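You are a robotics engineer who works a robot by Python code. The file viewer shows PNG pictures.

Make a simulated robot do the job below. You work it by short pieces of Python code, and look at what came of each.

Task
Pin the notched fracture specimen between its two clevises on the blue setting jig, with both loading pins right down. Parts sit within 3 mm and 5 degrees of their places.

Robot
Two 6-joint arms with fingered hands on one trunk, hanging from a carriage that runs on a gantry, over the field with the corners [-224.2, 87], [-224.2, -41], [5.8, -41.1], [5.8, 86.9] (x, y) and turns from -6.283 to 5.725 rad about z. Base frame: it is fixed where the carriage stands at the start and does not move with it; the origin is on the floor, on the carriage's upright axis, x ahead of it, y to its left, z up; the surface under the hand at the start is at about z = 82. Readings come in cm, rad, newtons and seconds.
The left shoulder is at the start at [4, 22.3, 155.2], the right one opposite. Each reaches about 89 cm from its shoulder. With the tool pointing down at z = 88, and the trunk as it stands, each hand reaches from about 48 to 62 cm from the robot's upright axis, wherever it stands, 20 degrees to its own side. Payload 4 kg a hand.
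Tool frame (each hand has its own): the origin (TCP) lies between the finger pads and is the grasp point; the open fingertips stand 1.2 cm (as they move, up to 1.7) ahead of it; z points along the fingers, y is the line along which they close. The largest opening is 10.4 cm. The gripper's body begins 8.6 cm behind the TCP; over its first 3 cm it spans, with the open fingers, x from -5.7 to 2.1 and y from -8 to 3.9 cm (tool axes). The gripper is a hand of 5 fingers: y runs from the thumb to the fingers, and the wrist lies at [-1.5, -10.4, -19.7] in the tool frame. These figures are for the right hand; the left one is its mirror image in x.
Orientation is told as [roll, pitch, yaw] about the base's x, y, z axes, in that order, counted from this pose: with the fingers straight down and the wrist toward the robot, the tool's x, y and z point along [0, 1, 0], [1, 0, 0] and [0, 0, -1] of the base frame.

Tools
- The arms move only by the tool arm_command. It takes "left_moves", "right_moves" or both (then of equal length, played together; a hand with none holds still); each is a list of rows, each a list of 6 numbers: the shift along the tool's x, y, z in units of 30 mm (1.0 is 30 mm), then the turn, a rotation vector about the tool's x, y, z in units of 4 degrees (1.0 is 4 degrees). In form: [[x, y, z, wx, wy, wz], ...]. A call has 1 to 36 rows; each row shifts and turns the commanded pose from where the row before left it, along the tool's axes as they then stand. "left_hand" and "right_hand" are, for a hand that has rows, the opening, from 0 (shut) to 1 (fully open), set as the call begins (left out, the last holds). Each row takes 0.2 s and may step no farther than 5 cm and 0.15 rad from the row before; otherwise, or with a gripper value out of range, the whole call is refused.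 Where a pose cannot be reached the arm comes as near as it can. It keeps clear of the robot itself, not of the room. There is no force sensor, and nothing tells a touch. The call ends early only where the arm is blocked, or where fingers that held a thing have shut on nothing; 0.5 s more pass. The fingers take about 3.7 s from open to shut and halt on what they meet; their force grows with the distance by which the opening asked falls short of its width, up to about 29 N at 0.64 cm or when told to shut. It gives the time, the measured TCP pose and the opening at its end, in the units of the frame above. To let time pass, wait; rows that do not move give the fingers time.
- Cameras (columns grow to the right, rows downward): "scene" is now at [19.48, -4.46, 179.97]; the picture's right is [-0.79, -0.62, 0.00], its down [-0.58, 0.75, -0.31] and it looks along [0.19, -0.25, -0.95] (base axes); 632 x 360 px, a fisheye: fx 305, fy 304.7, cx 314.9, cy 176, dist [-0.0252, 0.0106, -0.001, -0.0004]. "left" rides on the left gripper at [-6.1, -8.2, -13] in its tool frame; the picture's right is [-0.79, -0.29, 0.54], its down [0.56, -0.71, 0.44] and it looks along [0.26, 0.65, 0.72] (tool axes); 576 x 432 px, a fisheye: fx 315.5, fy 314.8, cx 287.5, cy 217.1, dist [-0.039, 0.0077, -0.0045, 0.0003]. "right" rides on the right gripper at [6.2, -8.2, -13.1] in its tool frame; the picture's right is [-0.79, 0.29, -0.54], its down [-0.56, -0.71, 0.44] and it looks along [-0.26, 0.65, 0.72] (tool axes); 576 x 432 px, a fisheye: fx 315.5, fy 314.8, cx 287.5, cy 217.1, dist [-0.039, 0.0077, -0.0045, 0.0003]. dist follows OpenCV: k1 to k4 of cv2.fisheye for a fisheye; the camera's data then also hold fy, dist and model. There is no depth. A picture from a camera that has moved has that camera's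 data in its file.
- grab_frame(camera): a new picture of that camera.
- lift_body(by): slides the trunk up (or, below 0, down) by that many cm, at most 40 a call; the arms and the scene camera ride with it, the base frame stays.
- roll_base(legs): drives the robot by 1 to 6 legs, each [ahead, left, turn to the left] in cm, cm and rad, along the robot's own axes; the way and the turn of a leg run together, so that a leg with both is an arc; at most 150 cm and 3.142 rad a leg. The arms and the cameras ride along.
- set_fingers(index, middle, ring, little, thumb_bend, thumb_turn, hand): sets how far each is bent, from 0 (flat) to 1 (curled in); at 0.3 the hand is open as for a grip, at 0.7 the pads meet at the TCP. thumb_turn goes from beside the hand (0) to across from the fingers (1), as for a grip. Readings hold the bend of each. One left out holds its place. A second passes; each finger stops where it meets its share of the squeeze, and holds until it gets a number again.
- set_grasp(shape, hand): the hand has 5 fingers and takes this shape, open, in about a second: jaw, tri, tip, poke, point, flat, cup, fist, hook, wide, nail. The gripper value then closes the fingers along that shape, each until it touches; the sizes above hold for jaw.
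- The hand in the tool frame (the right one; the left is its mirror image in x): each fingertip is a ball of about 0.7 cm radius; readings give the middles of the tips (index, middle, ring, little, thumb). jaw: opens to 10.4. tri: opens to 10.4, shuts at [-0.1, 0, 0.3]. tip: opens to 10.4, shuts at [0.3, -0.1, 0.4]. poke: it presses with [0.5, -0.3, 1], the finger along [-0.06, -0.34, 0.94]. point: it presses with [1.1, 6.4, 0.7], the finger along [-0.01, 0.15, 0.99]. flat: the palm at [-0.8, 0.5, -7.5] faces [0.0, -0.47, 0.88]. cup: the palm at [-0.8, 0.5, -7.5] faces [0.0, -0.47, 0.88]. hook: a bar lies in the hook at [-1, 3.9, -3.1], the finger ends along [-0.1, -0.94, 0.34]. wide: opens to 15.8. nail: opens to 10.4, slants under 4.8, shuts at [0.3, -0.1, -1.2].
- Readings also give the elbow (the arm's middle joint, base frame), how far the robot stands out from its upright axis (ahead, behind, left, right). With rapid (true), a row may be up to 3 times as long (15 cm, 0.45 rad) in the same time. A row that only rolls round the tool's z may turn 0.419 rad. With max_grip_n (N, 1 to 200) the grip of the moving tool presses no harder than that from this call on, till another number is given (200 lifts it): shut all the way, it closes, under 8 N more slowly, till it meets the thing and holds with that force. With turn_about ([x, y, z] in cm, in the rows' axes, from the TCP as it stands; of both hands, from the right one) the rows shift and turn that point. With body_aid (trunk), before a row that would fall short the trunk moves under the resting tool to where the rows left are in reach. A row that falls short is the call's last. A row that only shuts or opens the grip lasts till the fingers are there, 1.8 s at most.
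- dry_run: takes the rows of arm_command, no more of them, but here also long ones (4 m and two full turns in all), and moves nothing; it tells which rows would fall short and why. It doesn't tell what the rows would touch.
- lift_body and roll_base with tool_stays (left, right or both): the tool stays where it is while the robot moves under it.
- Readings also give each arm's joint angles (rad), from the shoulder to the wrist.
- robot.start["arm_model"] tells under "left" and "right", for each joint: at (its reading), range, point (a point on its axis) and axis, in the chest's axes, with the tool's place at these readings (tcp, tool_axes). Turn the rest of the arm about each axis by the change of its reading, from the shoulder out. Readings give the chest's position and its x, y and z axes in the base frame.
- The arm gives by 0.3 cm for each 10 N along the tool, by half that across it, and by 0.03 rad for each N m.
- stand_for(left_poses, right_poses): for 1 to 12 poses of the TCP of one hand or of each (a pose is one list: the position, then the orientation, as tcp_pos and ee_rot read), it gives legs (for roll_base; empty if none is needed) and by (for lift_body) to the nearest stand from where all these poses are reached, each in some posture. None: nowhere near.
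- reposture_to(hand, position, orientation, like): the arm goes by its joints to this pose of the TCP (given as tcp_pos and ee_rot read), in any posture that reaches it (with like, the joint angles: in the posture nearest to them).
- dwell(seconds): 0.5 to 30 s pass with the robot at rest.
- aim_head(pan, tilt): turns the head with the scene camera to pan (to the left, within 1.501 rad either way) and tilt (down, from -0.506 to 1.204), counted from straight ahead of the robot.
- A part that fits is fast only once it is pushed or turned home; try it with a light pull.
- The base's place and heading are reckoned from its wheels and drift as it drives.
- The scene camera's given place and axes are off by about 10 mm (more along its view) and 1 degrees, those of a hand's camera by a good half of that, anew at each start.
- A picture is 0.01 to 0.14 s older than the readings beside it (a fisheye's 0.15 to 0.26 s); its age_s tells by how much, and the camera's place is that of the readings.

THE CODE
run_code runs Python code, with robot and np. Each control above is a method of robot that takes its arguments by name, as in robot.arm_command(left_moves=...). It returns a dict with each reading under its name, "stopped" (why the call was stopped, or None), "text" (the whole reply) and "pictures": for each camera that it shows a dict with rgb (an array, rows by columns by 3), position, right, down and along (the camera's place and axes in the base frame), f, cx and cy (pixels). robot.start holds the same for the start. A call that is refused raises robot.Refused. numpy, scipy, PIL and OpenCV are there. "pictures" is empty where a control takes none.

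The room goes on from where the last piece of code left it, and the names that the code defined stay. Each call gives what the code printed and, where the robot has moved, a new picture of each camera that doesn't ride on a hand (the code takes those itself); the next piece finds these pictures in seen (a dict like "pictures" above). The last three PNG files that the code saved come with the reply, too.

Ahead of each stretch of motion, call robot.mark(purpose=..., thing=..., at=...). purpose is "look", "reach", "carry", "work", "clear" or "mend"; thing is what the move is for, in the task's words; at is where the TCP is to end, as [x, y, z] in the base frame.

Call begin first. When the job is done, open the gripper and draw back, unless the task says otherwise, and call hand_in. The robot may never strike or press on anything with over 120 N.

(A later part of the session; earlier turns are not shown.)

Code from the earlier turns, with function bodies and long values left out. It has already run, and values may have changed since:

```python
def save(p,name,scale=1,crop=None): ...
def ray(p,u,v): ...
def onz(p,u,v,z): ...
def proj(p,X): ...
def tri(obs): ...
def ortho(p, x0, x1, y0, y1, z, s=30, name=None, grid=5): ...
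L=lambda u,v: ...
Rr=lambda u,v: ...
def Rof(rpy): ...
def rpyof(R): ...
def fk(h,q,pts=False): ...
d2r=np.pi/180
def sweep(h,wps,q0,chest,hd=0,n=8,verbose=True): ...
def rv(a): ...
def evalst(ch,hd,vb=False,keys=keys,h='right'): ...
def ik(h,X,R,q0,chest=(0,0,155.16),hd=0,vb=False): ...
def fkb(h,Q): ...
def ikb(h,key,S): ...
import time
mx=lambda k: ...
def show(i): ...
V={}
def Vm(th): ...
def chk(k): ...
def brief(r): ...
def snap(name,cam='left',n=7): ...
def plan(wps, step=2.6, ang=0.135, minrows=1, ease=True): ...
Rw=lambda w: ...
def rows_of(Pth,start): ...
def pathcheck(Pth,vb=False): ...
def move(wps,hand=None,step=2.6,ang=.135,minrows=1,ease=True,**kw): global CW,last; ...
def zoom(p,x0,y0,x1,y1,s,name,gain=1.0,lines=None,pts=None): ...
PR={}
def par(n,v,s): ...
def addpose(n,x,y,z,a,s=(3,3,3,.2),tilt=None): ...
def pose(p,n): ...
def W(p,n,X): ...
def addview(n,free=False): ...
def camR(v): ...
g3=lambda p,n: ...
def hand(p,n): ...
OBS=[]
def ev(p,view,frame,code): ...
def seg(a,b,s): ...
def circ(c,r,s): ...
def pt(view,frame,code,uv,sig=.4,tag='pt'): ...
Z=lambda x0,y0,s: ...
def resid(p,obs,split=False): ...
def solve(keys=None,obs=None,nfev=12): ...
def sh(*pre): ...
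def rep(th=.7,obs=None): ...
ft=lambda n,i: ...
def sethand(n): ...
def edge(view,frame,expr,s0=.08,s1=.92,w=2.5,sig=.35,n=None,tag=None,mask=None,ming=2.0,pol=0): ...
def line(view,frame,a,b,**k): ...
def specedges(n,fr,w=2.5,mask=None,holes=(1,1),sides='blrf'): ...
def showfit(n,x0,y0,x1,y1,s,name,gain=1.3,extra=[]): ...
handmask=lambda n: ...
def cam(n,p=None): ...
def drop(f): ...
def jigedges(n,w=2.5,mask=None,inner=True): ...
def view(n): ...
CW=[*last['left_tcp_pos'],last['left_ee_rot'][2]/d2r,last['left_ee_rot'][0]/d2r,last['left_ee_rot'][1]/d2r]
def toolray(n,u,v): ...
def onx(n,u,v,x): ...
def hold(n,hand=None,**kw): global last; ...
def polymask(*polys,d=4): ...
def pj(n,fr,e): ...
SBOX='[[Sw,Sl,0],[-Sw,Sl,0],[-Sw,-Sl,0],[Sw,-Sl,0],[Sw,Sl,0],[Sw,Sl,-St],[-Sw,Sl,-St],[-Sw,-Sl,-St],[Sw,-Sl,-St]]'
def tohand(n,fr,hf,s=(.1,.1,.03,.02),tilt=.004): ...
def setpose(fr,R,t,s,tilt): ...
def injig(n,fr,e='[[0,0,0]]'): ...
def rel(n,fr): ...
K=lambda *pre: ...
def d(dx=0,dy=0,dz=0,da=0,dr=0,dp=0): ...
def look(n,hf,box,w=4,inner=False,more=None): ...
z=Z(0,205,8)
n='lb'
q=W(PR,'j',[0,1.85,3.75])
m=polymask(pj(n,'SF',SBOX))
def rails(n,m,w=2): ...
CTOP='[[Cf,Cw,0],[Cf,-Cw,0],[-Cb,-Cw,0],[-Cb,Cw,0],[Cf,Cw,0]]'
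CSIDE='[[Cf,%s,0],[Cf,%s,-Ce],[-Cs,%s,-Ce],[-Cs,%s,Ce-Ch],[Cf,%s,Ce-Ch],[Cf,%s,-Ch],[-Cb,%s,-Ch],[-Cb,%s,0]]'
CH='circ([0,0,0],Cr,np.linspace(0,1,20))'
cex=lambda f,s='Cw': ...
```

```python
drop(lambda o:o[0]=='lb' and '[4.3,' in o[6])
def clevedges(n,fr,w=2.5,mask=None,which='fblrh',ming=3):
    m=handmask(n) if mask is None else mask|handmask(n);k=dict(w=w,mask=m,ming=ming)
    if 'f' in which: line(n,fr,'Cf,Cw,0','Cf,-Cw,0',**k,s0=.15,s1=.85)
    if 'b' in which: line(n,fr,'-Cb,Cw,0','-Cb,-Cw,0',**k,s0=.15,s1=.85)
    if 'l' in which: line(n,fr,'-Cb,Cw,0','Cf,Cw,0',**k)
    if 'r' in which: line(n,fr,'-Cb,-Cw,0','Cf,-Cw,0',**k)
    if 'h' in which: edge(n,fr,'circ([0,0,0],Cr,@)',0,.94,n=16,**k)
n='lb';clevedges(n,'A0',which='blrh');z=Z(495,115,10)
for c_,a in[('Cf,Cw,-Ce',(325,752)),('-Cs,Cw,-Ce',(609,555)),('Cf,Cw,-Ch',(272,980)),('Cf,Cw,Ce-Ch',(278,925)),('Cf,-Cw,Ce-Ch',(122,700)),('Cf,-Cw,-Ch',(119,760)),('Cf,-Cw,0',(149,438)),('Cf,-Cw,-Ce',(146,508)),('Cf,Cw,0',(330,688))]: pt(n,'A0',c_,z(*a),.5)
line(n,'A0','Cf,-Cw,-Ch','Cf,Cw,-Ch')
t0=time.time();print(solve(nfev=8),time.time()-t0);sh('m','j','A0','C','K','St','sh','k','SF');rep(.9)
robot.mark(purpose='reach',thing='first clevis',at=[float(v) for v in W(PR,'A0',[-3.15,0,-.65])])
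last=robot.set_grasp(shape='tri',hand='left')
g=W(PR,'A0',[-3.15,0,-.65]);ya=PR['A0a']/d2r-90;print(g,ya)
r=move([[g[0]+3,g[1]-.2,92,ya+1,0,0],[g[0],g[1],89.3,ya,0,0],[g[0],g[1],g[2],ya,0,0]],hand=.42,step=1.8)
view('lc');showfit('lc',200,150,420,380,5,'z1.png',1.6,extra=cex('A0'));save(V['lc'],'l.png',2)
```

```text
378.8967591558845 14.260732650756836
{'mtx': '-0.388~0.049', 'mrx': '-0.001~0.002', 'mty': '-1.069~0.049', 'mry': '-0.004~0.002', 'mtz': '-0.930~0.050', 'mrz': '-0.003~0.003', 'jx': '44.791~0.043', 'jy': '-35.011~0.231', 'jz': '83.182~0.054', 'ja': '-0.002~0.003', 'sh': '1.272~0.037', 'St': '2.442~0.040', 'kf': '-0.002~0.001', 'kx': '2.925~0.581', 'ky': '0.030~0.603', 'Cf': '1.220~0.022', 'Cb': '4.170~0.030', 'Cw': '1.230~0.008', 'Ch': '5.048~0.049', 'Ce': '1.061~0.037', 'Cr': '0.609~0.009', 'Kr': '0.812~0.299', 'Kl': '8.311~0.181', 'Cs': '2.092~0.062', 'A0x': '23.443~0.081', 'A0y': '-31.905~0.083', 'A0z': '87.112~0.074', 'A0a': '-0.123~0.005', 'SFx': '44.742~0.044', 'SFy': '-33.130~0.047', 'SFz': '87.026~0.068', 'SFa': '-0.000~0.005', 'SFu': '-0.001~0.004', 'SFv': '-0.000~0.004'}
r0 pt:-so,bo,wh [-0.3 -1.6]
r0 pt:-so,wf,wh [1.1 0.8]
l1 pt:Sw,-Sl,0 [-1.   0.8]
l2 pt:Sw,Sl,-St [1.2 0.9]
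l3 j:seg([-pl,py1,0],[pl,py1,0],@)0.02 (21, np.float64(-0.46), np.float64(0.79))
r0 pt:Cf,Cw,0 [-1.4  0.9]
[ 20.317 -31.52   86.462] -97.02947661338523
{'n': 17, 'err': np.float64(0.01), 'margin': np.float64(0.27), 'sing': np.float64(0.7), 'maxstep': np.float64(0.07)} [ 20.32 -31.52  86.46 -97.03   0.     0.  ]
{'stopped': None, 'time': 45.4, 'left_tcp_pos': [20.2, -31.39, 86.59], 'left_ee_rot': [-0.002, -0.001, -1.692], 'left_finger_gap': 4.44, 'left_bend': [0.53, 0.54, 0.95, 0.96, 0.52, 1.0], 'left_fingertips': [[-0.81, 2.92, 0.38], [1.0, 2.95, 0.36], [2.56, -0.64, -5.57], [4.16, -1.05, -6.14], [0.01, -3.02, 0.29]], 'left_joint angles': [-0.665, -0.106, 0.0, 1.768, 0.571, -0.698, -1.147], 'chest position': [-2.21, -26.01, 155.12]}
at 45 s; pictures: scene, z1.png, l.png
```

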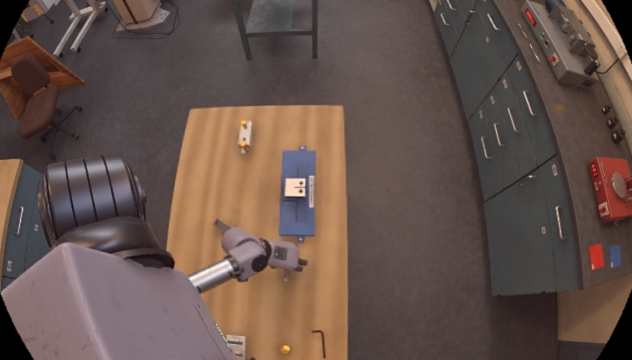

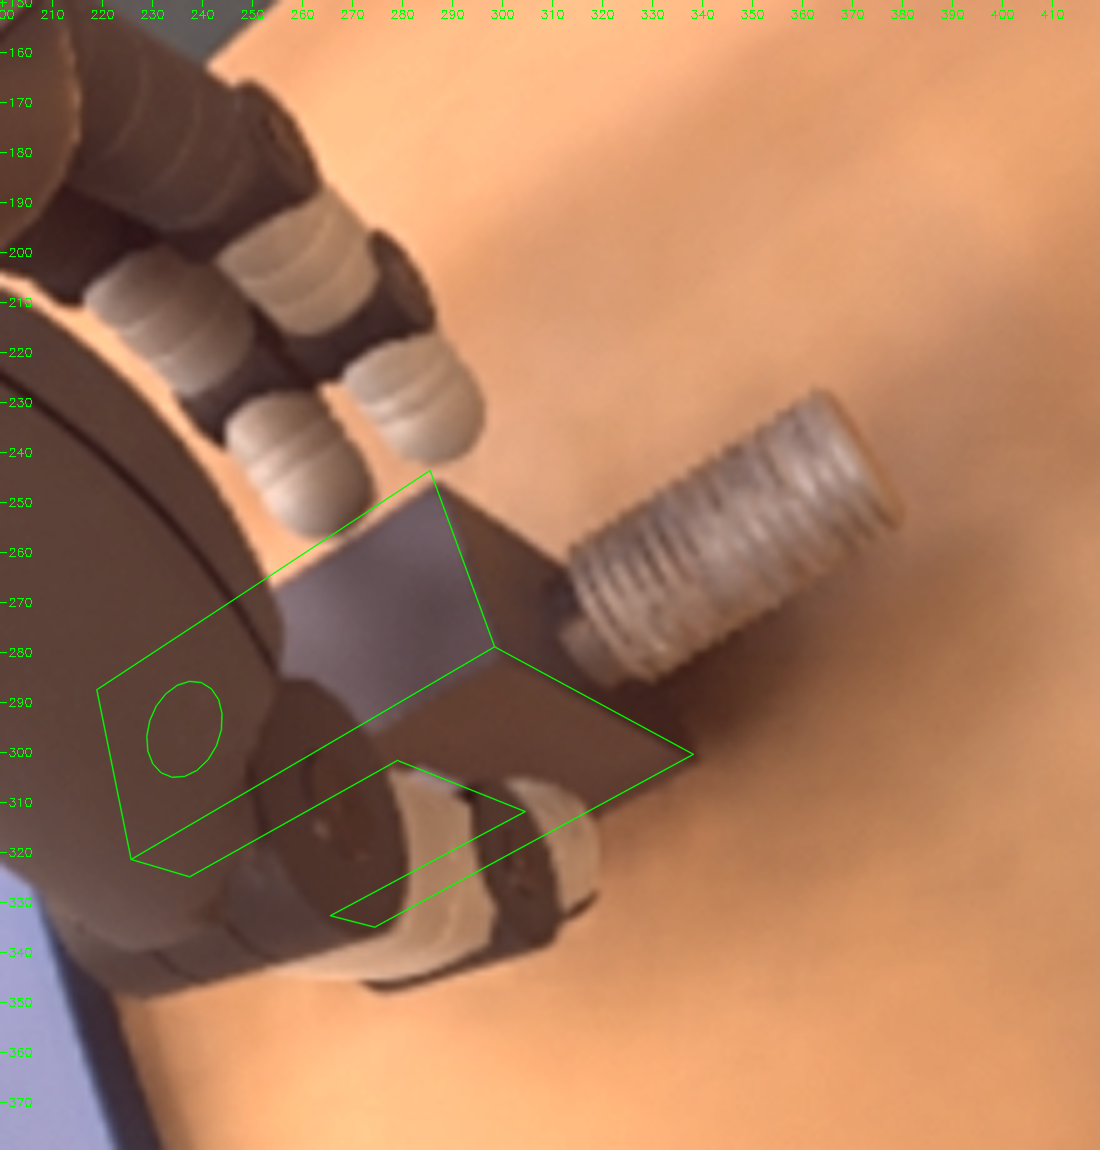

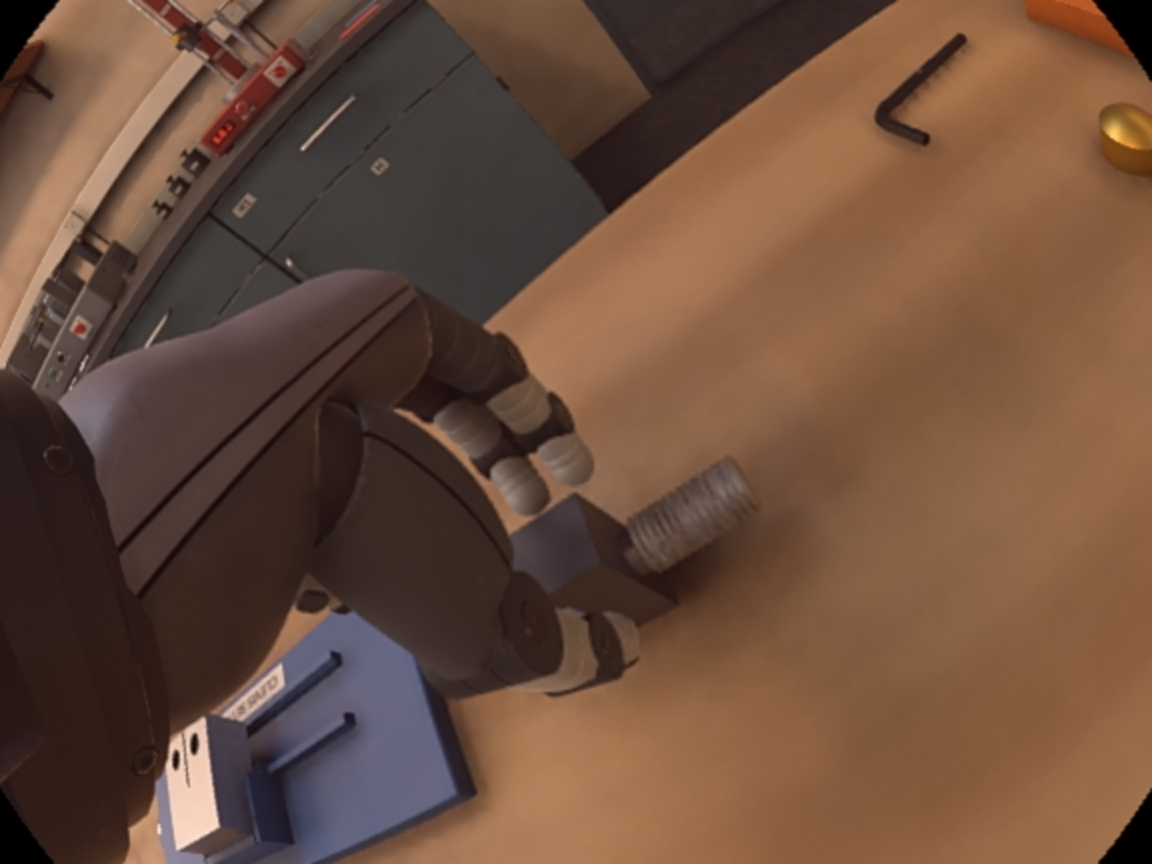

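```python
n='lc';z=Z(200,150,5)
for c_,a in[('-Cb,-Cw,0',(438,482)),('-Cb,Cw,0',(502,657)),('-Cb,Cw,-Ch',(702,757)),('-Cs,Cw,-Ce',(402,765))]: pt(n,'A0',c_,z(*a),.5)
z=Z(0,0,2);pt(n,'j','-rl,-cw,0',z(342,662),1);pt(n,'SF','-Sw,Sl,0',z(222,830),1);pt(n,'SF','-Sw,-Sl,0',z(206,714),1)
ob=lambda n:[o for o in OBS if o[0]==n]
solve(K(n),ob(n));line(n,'A0','-Cb,-Cw,0','-2,-Cw,0');line(n,'A0','-Cb,-Cw,0','-Cb,-Cw,-2.3');line(n,'A0','-Cb,Cw,0','-2.4,Cw,0');line(n,'A0','-Cb,Cw,-Ch','-2.6,Cw,-Ch');solve(K(n),ob(n));sh(n);rep(.5,ob(n))
def intool(n,fr,e): Rh,th=hand(PR,n);return (ev(PR,n,fr,e)-th)@Rh
print(intool(n,'A0',CTOP))
```

```text
{'lctx': '0.001~0.012', 'lcrx': '-0.002~0.002', 'lcty': '-0.105~0.023', 'lcry': '-0.001~0.002', 'lctz': '0.083~0.034', 'lcrz': '-0.001~0.002'}
lc pt:-Cb,Cw,-Ch [-0.5  0.9]
lc pt:-Cs,Cw,-Ce [0.5 0.7]
lc pt:-rl,-cw,0 [1.5 1.6]
lc pt:-Sw,Sl,0 [-0.3 -1. ]
lc pt:-Sw,-Sl,0 [-0.1 -0.8]
lc A0:seg([-Cb,-Cw,0],[-2,-Cw,0],@)0.08 (9, np.float64(-0.05), np.float64(0.53))
[[ 4.49  -1.202 -0.516]
 [ 4.486  1.258 -0.512]
 [-0.904  1.25  -0.508]
 [-0.9   -1.21  -0.513]
 [ 4.49  -1.202 -0.516]]
at 45 s; pictures: none, as the robot has not moved
```

```python
def nudge_close(w,n,hand,nm=2,**kw):
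    global CW,last
    Pth=[np.array(CW)+(np.array(w)-CW)*s for s in np.linspace(0,1,nm+1)[1:]]
    last=robot.arm_command(left_moves=rows_of(Pth,CW)+[[0.]*6]*n,left_hand=hand,**kw);CW=list(w);brief(last)
nudge_close(d(.22,-.03,-.27),5,0,max_grip_n=17)
view('ld')
robot.mark(purpose='carry',thing='first clevis',at=[40.3,-35,87.5])
r=move([d(0,0,1.2)],step=.45)
view('le');a=V['ld']['rgb'];b=V['le']['rgb']
save(np.clip(1.6*np.concatenate([a[180:360,220:390],b[180:360,220:390]],1),0,255).astype(np.uint8),'z1.png',4)
```

```text
{'stopped': None, 'time': 47.2, 'left_tcp_pos': [20.44, -31.55, 86.25], 'left_ee_rot': [-0.002, -0.001, -1.692], 'left_finger_gap': 2.13, 'left_bend': [0.62, 0.62, 0.97, 0.98, 0.62, 1.0], 'left_fingertips': [[-0.69, 1.68, 0.45], [1.01, 1.77, 0.44], [2.57, -0.65, -5.83], [4.21, -1.02, -6.45], [0.06, -1.71, 0.22]], 'left_joint angles': [-0.656, -0.099, 0.0, 1.756, 0.578, -0.695, -1.148], 'chest position': [-2.21, -26.02, 155.12]}
{'n': 5, 'err': np.float64(0.0), 'margin': np.float64(0.29), 'sing': np.float64(0.7), 'maxstep': np.float64(0.02)} [ 20.54 -31.55  87.39 -97.03   0.     0.  ]
{'stopped': None, 'time': 48.4, 'left_tcp_pos': [20.36, -31.35, 87.37], 'left_ee_rot': [-0.002, -0.001, -1.692], 'left_finger_gap': 1.95, 'left_bend': [0.62, 0.62, 1.0, 1.0, 0.62, 1.0], 'left_fingertips': [[-0.69, 1.68, 0.45], [1.01, 1.77, 0.44], [2.72, -0.48, -6.45], [4.32, -0.76, -6.92], [0.08, -1.73, 0.37]], 'left_joint angles': [-0.677, -0.106, 0.0, 1.803, 0.559, -0.717, -1.131], 'chest position': [-2.22, -26.0, 155.12]}
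at 48 s; pictures: scene, z1.png
```

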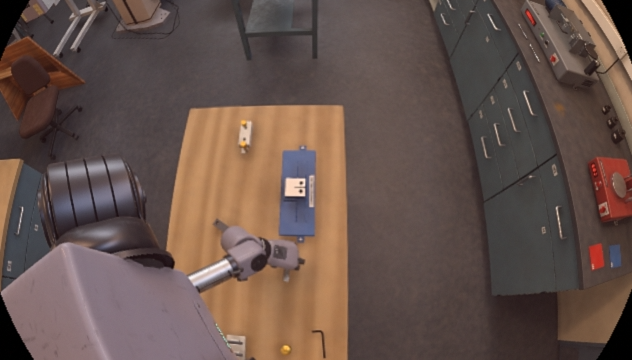

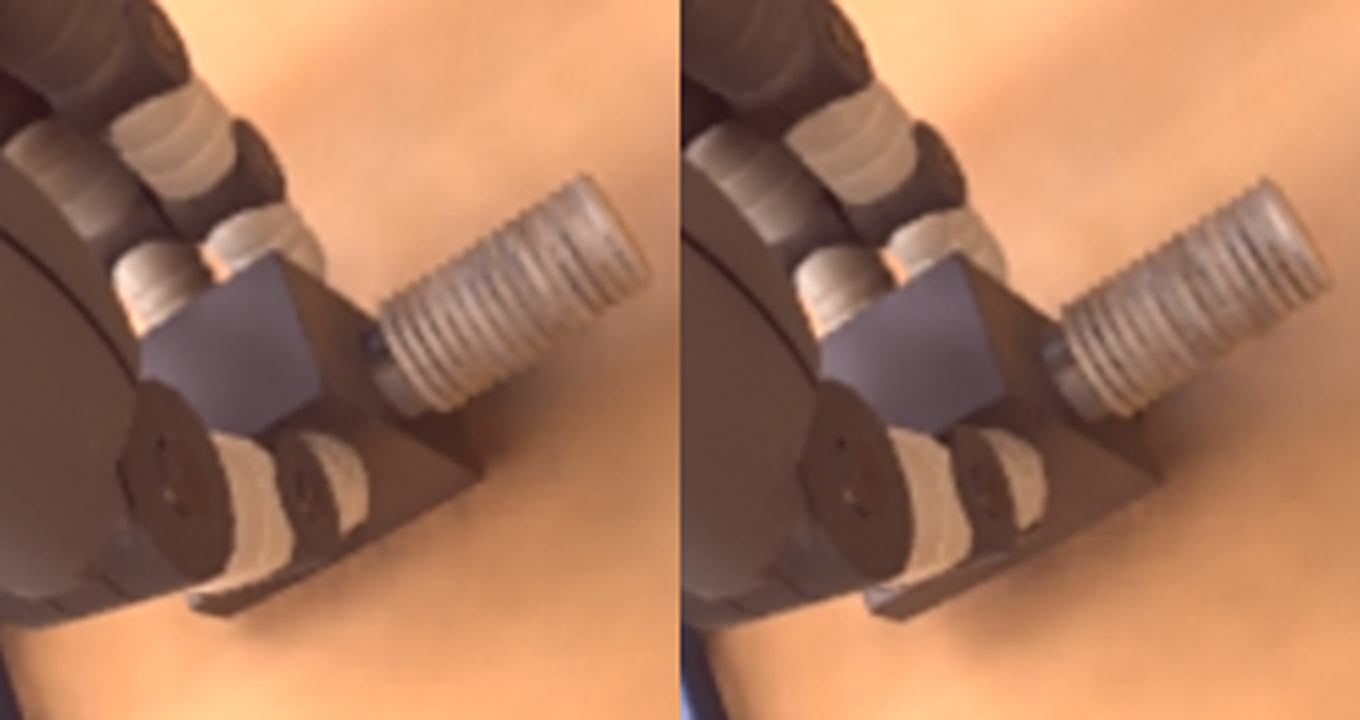

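```python
r=move([[22,-32,89.2,-96,0,0],[32,-34.6,89.6,-91,0,0],[36.5,-35.05,88.5,-90,0,0]],step=1.8)
n='le';addpose('A1',0,0,0,0);Rh,th=hand(PR,'le');addpose('hA',0,3.1,.8,np.pi/2,(.4,.4,.2,.06),.04)
z=Z(220-170,180,4)
for c_,a in[('-Cb,-Cw,0',(959,251)),('-Cb,Cw,0',(1006,394)),('-Cb,Cw,-Ch',(1166,477)),('Cf,Cw,-Ch',(903,620)),('Cf,Cw,Ce-Ch',(870,610))]: pt(n,'hA',c_,z(*a),.5)
solve(K('hA'),ob(n));sh('hA');rep(.4,ob(n))
CBOX='[[Cf,Cw,0],[Cf,-Cw,0],[-Cb,-Cw,0],[-Cb,Cw,0],[Cf,Cw,-Ch],[Cf,-Cw,-Ch],[-Cb,-Cw,-Ch],[-Cb,Cw,-Ch],[-Kl,-.9,-1.8],[-Kl,.9,-1.8],[-Kl,.9,-3.3],[-Kl,-.9,-3.3]]'
m=look('lf','hA',CBOX,more=[('SF',SBOX)]);sh('lf');print(rel('lf','hA'))
showfit('lf',170,130,460,400,4.5,'z1.png',1.6,extra=cex('hA')+[('SF',SBOX)]);zoom(V['lf'],225,215,390,350,8,'z2.png',2)
```

```text
{'n': 12, 'err': np.float64(0.01), 'margin': np.float64(0.29), 'sing': np.float64(0.73), 'maxstep': np.float64(0.05)} [ 36.5  -35.05  88.5  -90.     0.     0.  ]
{'stopped': None, 'time': 51.3, 'left_tcp_pos': [36.55, -34.94, 88.49], 'left_ee_rot': [0.0, -0.002, -1.571], 'left_finger_gap': 1.94, 'left_bend': [0.62, 0.63, 1.0, 1.0, 0.62, 1.0], 'left_fingertips': [[-0.69, 1.68, 0.45], [0.95, 1.75, 0.36], [2.78, -0.4, -6.6], [4.32, -0.64, -7.08], [-0.16, -1.69, 0.34]], 'left_joint angles': [-0.429, 0.206, 0.0, 1.691, 0.677, -0.747, -0.817], 'chest position': [-2.23, -26.0, 155.12]}
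{'hAx': '0.004~0.075', 'hAy': '3.021~0.046', 'hAz': '0.777~0.103', 'hAa': '1.561~0.009', 'hAu': '0.006~0.006', 'hAv': '-0.006~0.011'}
le pt:-Cb,-Cw,0 [-0.9 -0.3]
le pt:-Cb,Cw,0 [0.6 0. ]
le pt:-Cb,Cw,-Ch [-0.3  0.9]
{'lftx': '-0.024~0.008', 'lfrx': '-0.001~0.002', 'lfty': '0.012~0.034', 'lfry': '0.003~0.001', 'lftz': '0.020~0.036', 'lfrz': '-0.001~0.001'}
(array([-5.303,  0.079,  6.099]), array([-0.486, -0.081, -0.469]))
at 51 s; pictures: scene, z1.png, z2.png
```

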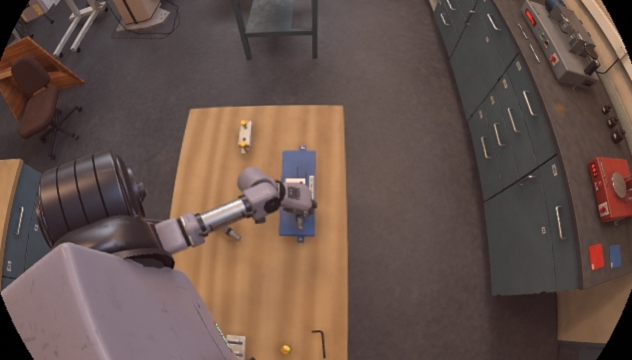

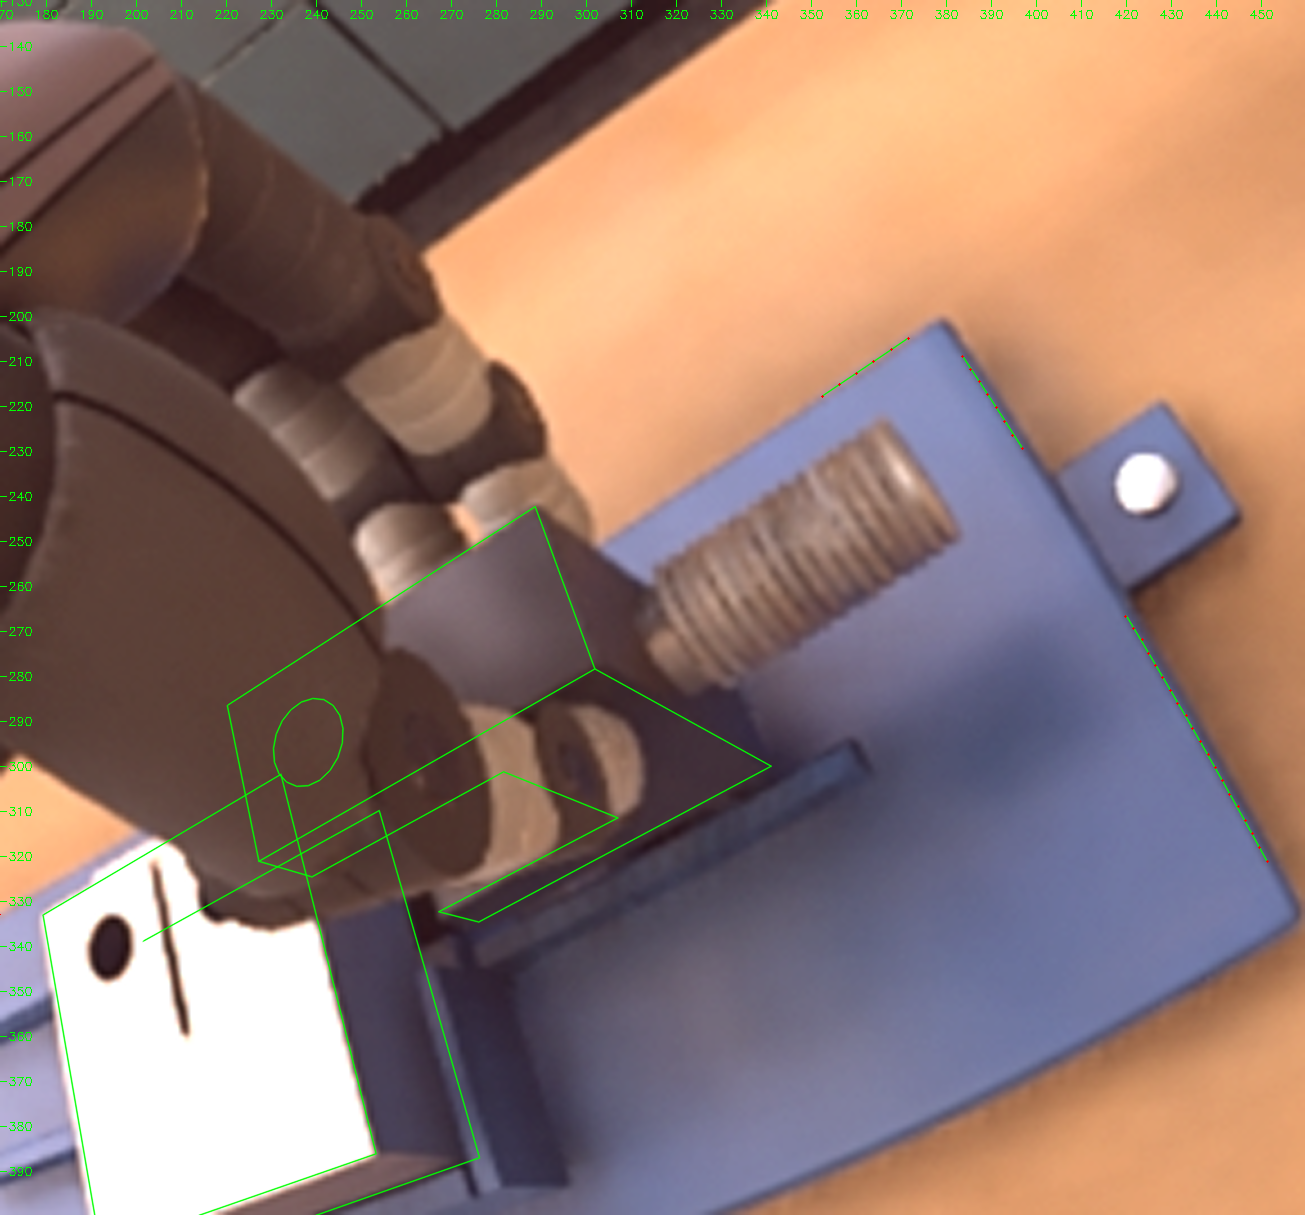

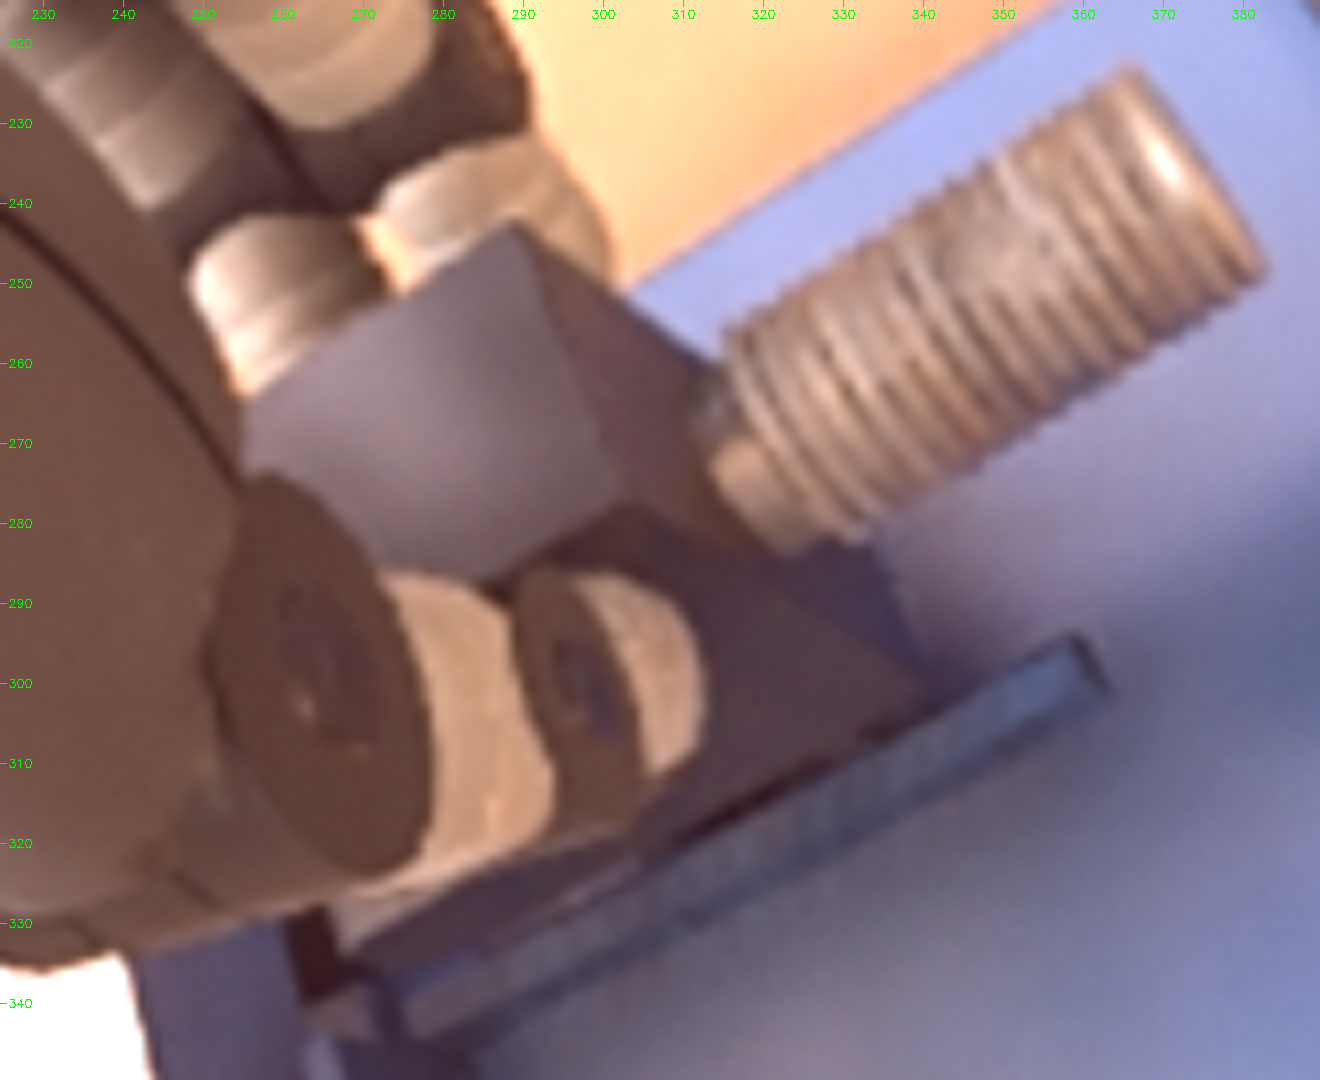

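```python
n='lf';specedges(n,'SF',holes=(0,1),sides='blr',mask=polymask(np.array([[200,300],[260,300],[260,340],[212,342]]),d=2));pt(n,'j','-rl,co,0',Z(225,215,8)(1116,696),.6);line(n,'j','-rl,co,rh','-5,co,rh',w=1.5);line(n,'j','4.5,co,rh','rl,co,rh');line(n,'j','4.5,-ci,rh','rl,-ci,rh',mask=handmask(n))
solve(K(n),ob(n));sh(n)
pt('lc','A0','-Kl,0,-Ch/2',Z(200,150,5)(863,453),.4);solve(['Kl'],ob('lc'));rep(.3,ob('lc'));sh('Kl')
addpose('hA2',PR['hAx'],PR['hAy'],PR['hAz'],PR['hAa'],(.1,.1,.1,.04),.04);z=Z(225,215,8)
for c_,a in[('-Cb,-Cw,0',(514,218)),('-Cb,Cw,0',(625,500)),('-Cb,Cw,-Ch',(935,686)),('Cf,Cw,Ce-Ch',(346,952)),('-Kl,0,-Ch/2',(1200,167))]: pt(n,'hA2',c_,z(*a),.5)
line(n,'hA2','-Cb,-Cw,0','-2,-Cw,0');line(n,'hA2','-Cb,-Cw,0','-Cb,-Cw,-2.3')
solve(K('hA2'),ob(n));sh('hA2');rep(.4,ob(n));print(rel(n,'hA2'),injig(n,'hA2','[[Cf,0,-Ch],[-Cb,0,-Ch]]'))
```

```text
{'lftx': '-0.028~0.005', 'lfrx': '-0.001~0.001', 'lfty': '-0.010~0.007', 'lfry': '0.002~0.001', 'lftz': '-0.009~0.010', 'lfrz': '-0.000~0.001'}
lc pt:-Cb,-Cw,0 [-0.2 -0.6]
lc pt:-Cb,Cw,-Ch [-0.5  0.9]
lc pt:-Cs,Cw,-Ce [0.5 0.7]
lc pt:-rl,-cw,0 [1.5 1.6]
lc pt:-Sw,Sl,0 [-0.3 -1. ]
lc pt:-Sw,-Sl,0 [-0.1 -0.8]
lc A0:seg([-Cb,-Cw,0],[-2,-Cw,0],@)0.08 (9, np.float64(-0.05), np.float64(0.53))
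{'Kl': '8.262~0.025'}
{'hA2x': '-0.049~0.044', 'hA2y': '2.976~0.021', 'hA2z': '0.811~0.050', 'hA2a': '1.582~0.006', 'hA2u': '0.012~0.006', 'hA2v': '0.010~0.008'}
lf pt:-rl,co,0 [-0.2  1.1]
lf j:seg([4.5,co,rh],[rl,co,rh],@)0.08 (8, np.float64(0.21), np.float64(0.56))
lf j:seg([4.5,-ci,rh],[rl,-ci,rh],@)0.08 (10, np.float64(-0.32), np.float64(1.12))
lf pt:-Kl,0,-Ch/2 [-0.   0.6]
lf hA2:seg([-Cb,-Cw,0],[-2,-Cw,0],@)0.08 (9, np.float64(-0.4), np.float64(0.76))
(array([-5.352,  0.113,  6.107]), array([ 0.412, -0.52 ,  0.789])) [[-4.086  0.166  1.07 ]
 [-9.476  0.092  1.021]]
at 51 s; pictures: none, as the robot has not moved
```

```python
r=move([d(.1,-.16,-.25,-.5),d(.3,-.16,-1.1,-.5)],step=.3)
def lookA(n,src):
    m=look(n,src,CBOX,more=[('SF',SBOX)]);mc=polymask(pj(n,src,CBOX),d=3)
    for ww in(3,1.5):
        specedges(n,'SF',w=ww,holes=(0,1),sides='blr',mask=mc);line(n,'j','-rl,co,rh','-5,co,rh',w=1.5,mask=handmask(n));line(n,'j','4.5,co,rh','rl,co,rh',mask=m|handmask(n));solve(K(n),ob(n))
    sh(n);print(rel(n,src))
    showfit(n,170,130,460,400,4.5,'z1.png',1.6,extra=cex(src));zoom(V[n],225,215,390,350,8,'z2.png',2)
lookA('lg','hA2')
```

```text
{'n': 6, 'err': np.float64(0.0), 'margin': np.float64(0.6), 'sing': np.float64(0.74), 'maxstep': np.float64(0.01)} [ 36.8  -35.21  87.4  -90.5    0.     0.  ]
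{'stopped': None, 'time': 52.7, 'left_tcp_pos': [36.78, -35.19, 87.7], 'left_ee_rot': [-0.003, -0.002, -1.579], 'left_finger_gap': 1.92, 'left_bend': [0.62, 0.63, 1.0, 1.0, 0.62, 1.0], 'left_fingertips': [[-0.69, 1.68, 0.45], [0.95, 1.75, 0.36], [2.78, -0.4, -6.6], [4.32, -0.64, -7.08], [-0.16, -1.69, 0.34]], 'left_joint angles': [-0.403, 0.202, 0.0, 1.646, 0.7, -0.738, -0.855], 'chest position': [-2.21, -26.0, 155.13]}
{'lgtx': '-0.123~0.005', 'lgrx': '-0.001~0.001', 'lgty': '0.072~0.007', 'lgry': '0.001~0.001', 'lgtz': '-0.014~0.009', 'lgrz': '-0.001~0.001'}
(array([-5.114, -0.086,  5.199]), array([ 0.47 , -0.541,  0.265]))
at 53 s; pictures: scene, z1.png, z2.png
```

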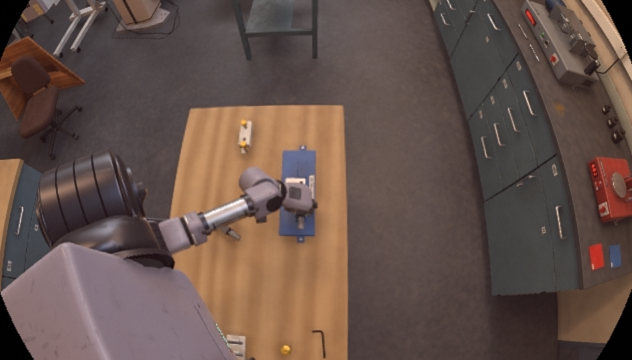

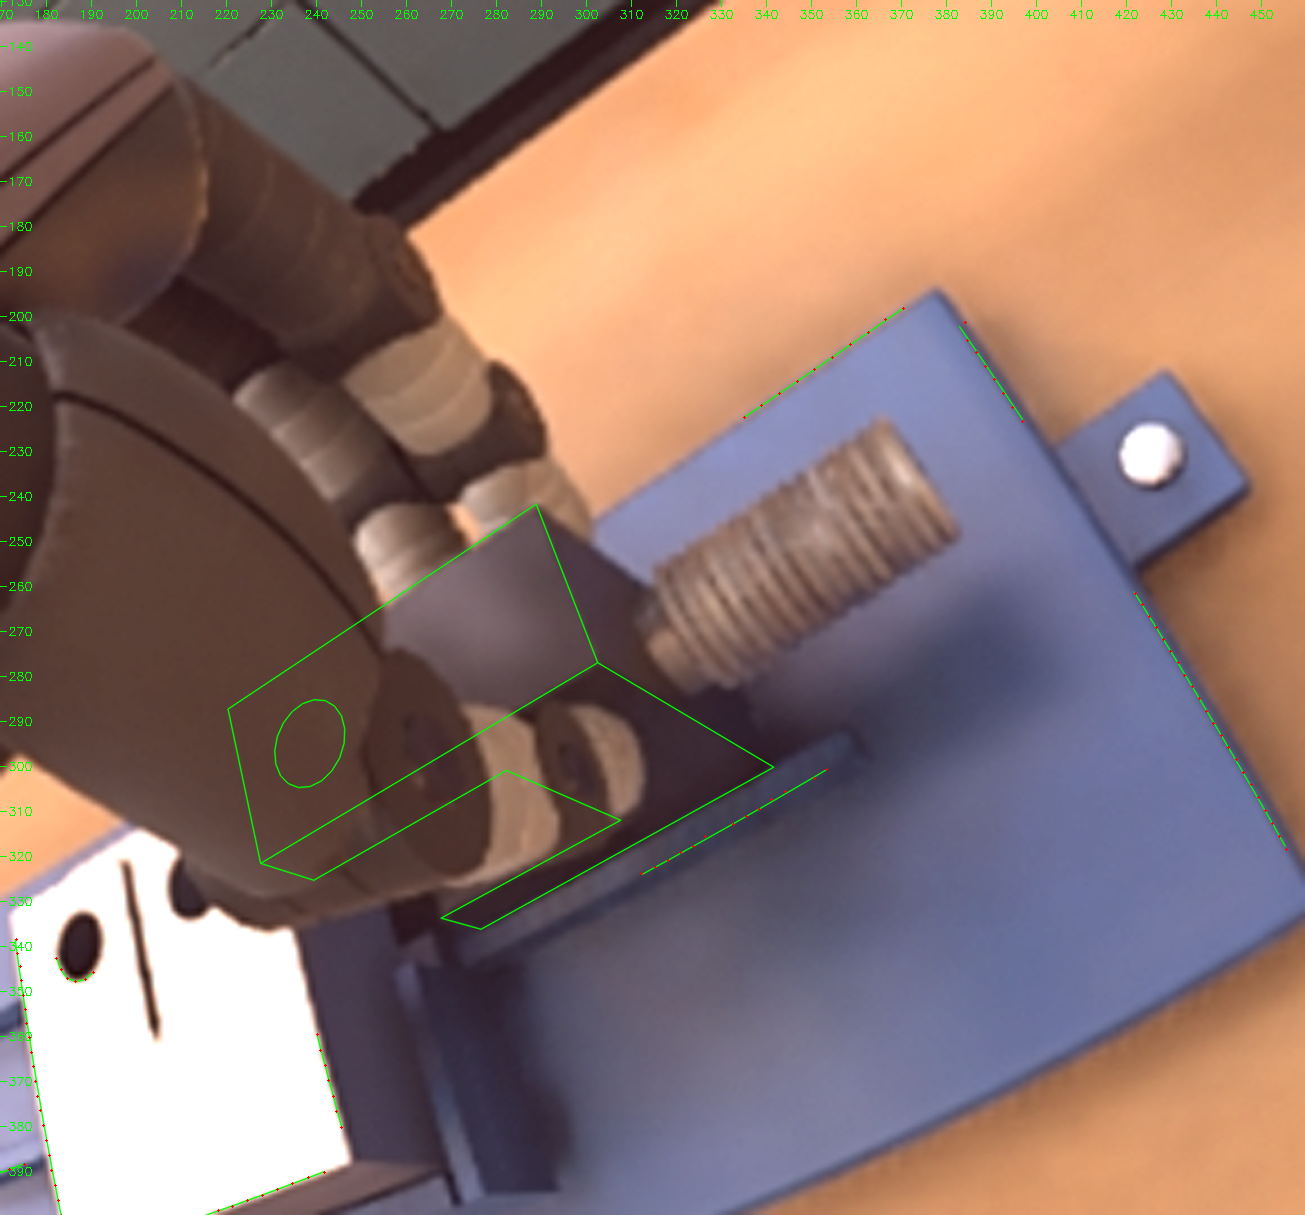

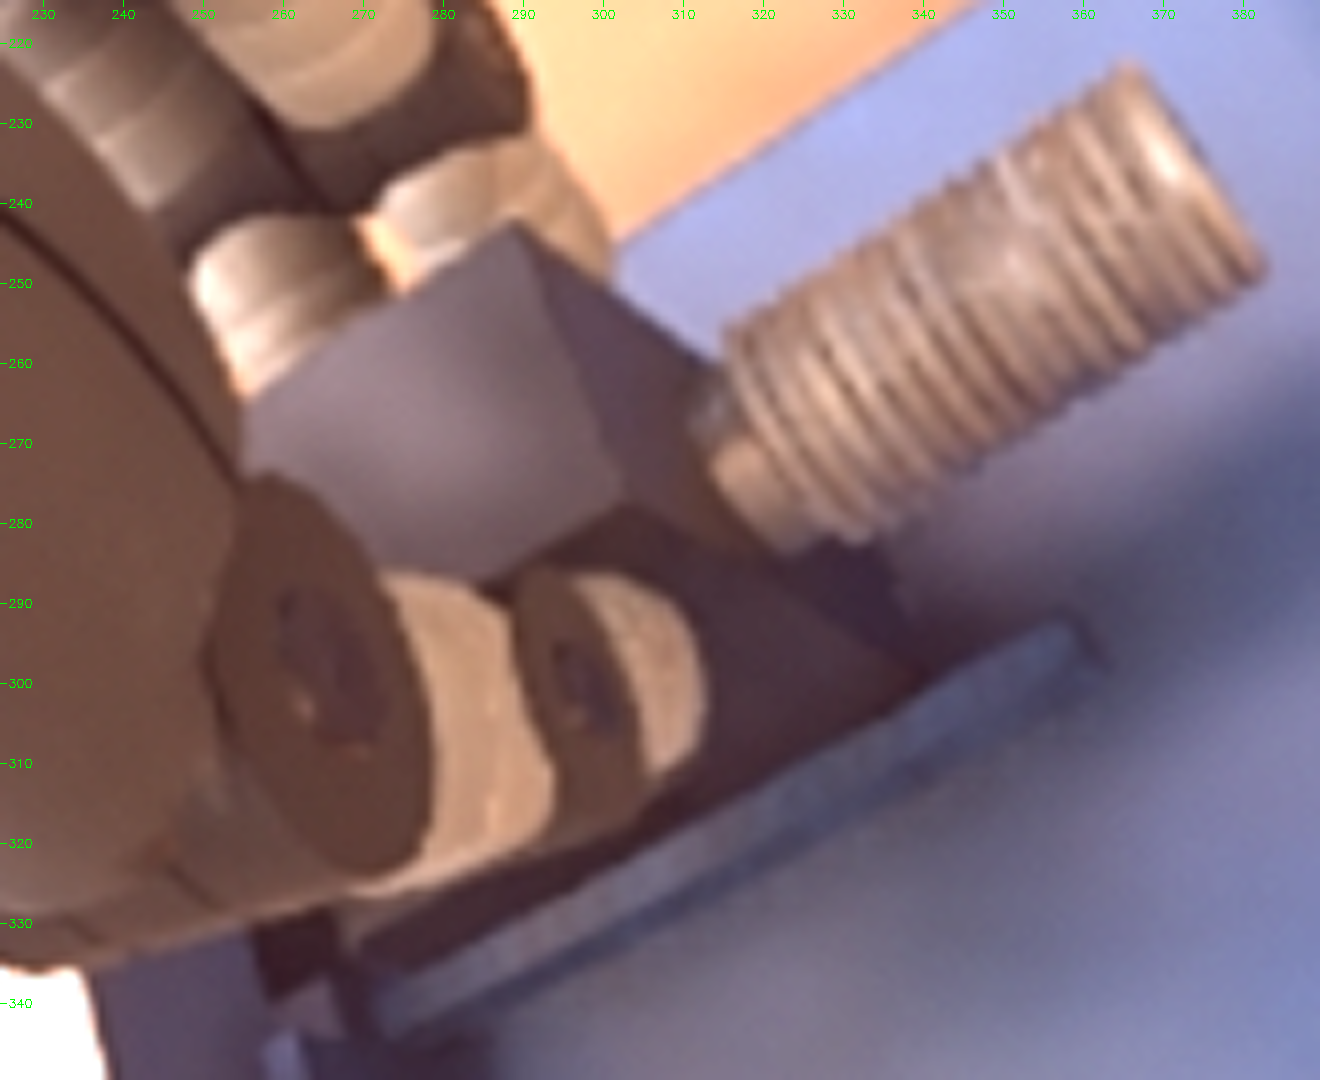

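```python
robot.mark(purpose='work',thing='first clevis',at=[CW[0]+3.78,CW[1]+.06,CW[2]-.05])
r=move([d(.4,.04,-.06),d(3.78,.06,-.04)],step=.55)
lookA('lh','hA2')
```

```text
{'n': 9, 'err': np.float64(0.01), 'margin': np.float64(0.6), 'sing': np.float64(0.74), 'maxstep': np.float64(0.01)} [ 40.58 -35.15  87.36 -90.5    0.     0.  ]
{'stopped': None, 'time': 54.8, 'left_tcp_pos': [40.44, -35.15, 87.47], 'left_ee_rot': [-0.003, -0.003, -1.579], 'left_finger_gap': 1.93, 'left_bend': [0.62, 0.62, 1.0, 1.0, 0.62, 1.0], 'left_fingertips': [[-0.69, 1.68, 0.45], [0.95, 1.75, 0.36], [2.78, -0.4, -6.6], [4.32, -0.64, -7.08], [-0.01, -1.65, 0.31]], 'left_joint angles': [-0.346, 0.281, 0.0, 1.583, 0.792, -0.74, -0.873], 'chest position': [-2.22, -26.01, 155.12]}
{'lhtx': '-0.203~0.006', 'lhrx': '-0.004~0.001', 'lhty': '0.018~0.005', 'lhry': '-0.001~0.001', 'lhtz': '-0.089~0.007', 'lhrz': '0.001~0.001'}
(array([-1.528, -0.101,  5.021]), array([ 0.24 , -0.671,  0.333]))
at 55 s; pictures: scene, z1.png, z2.png
```

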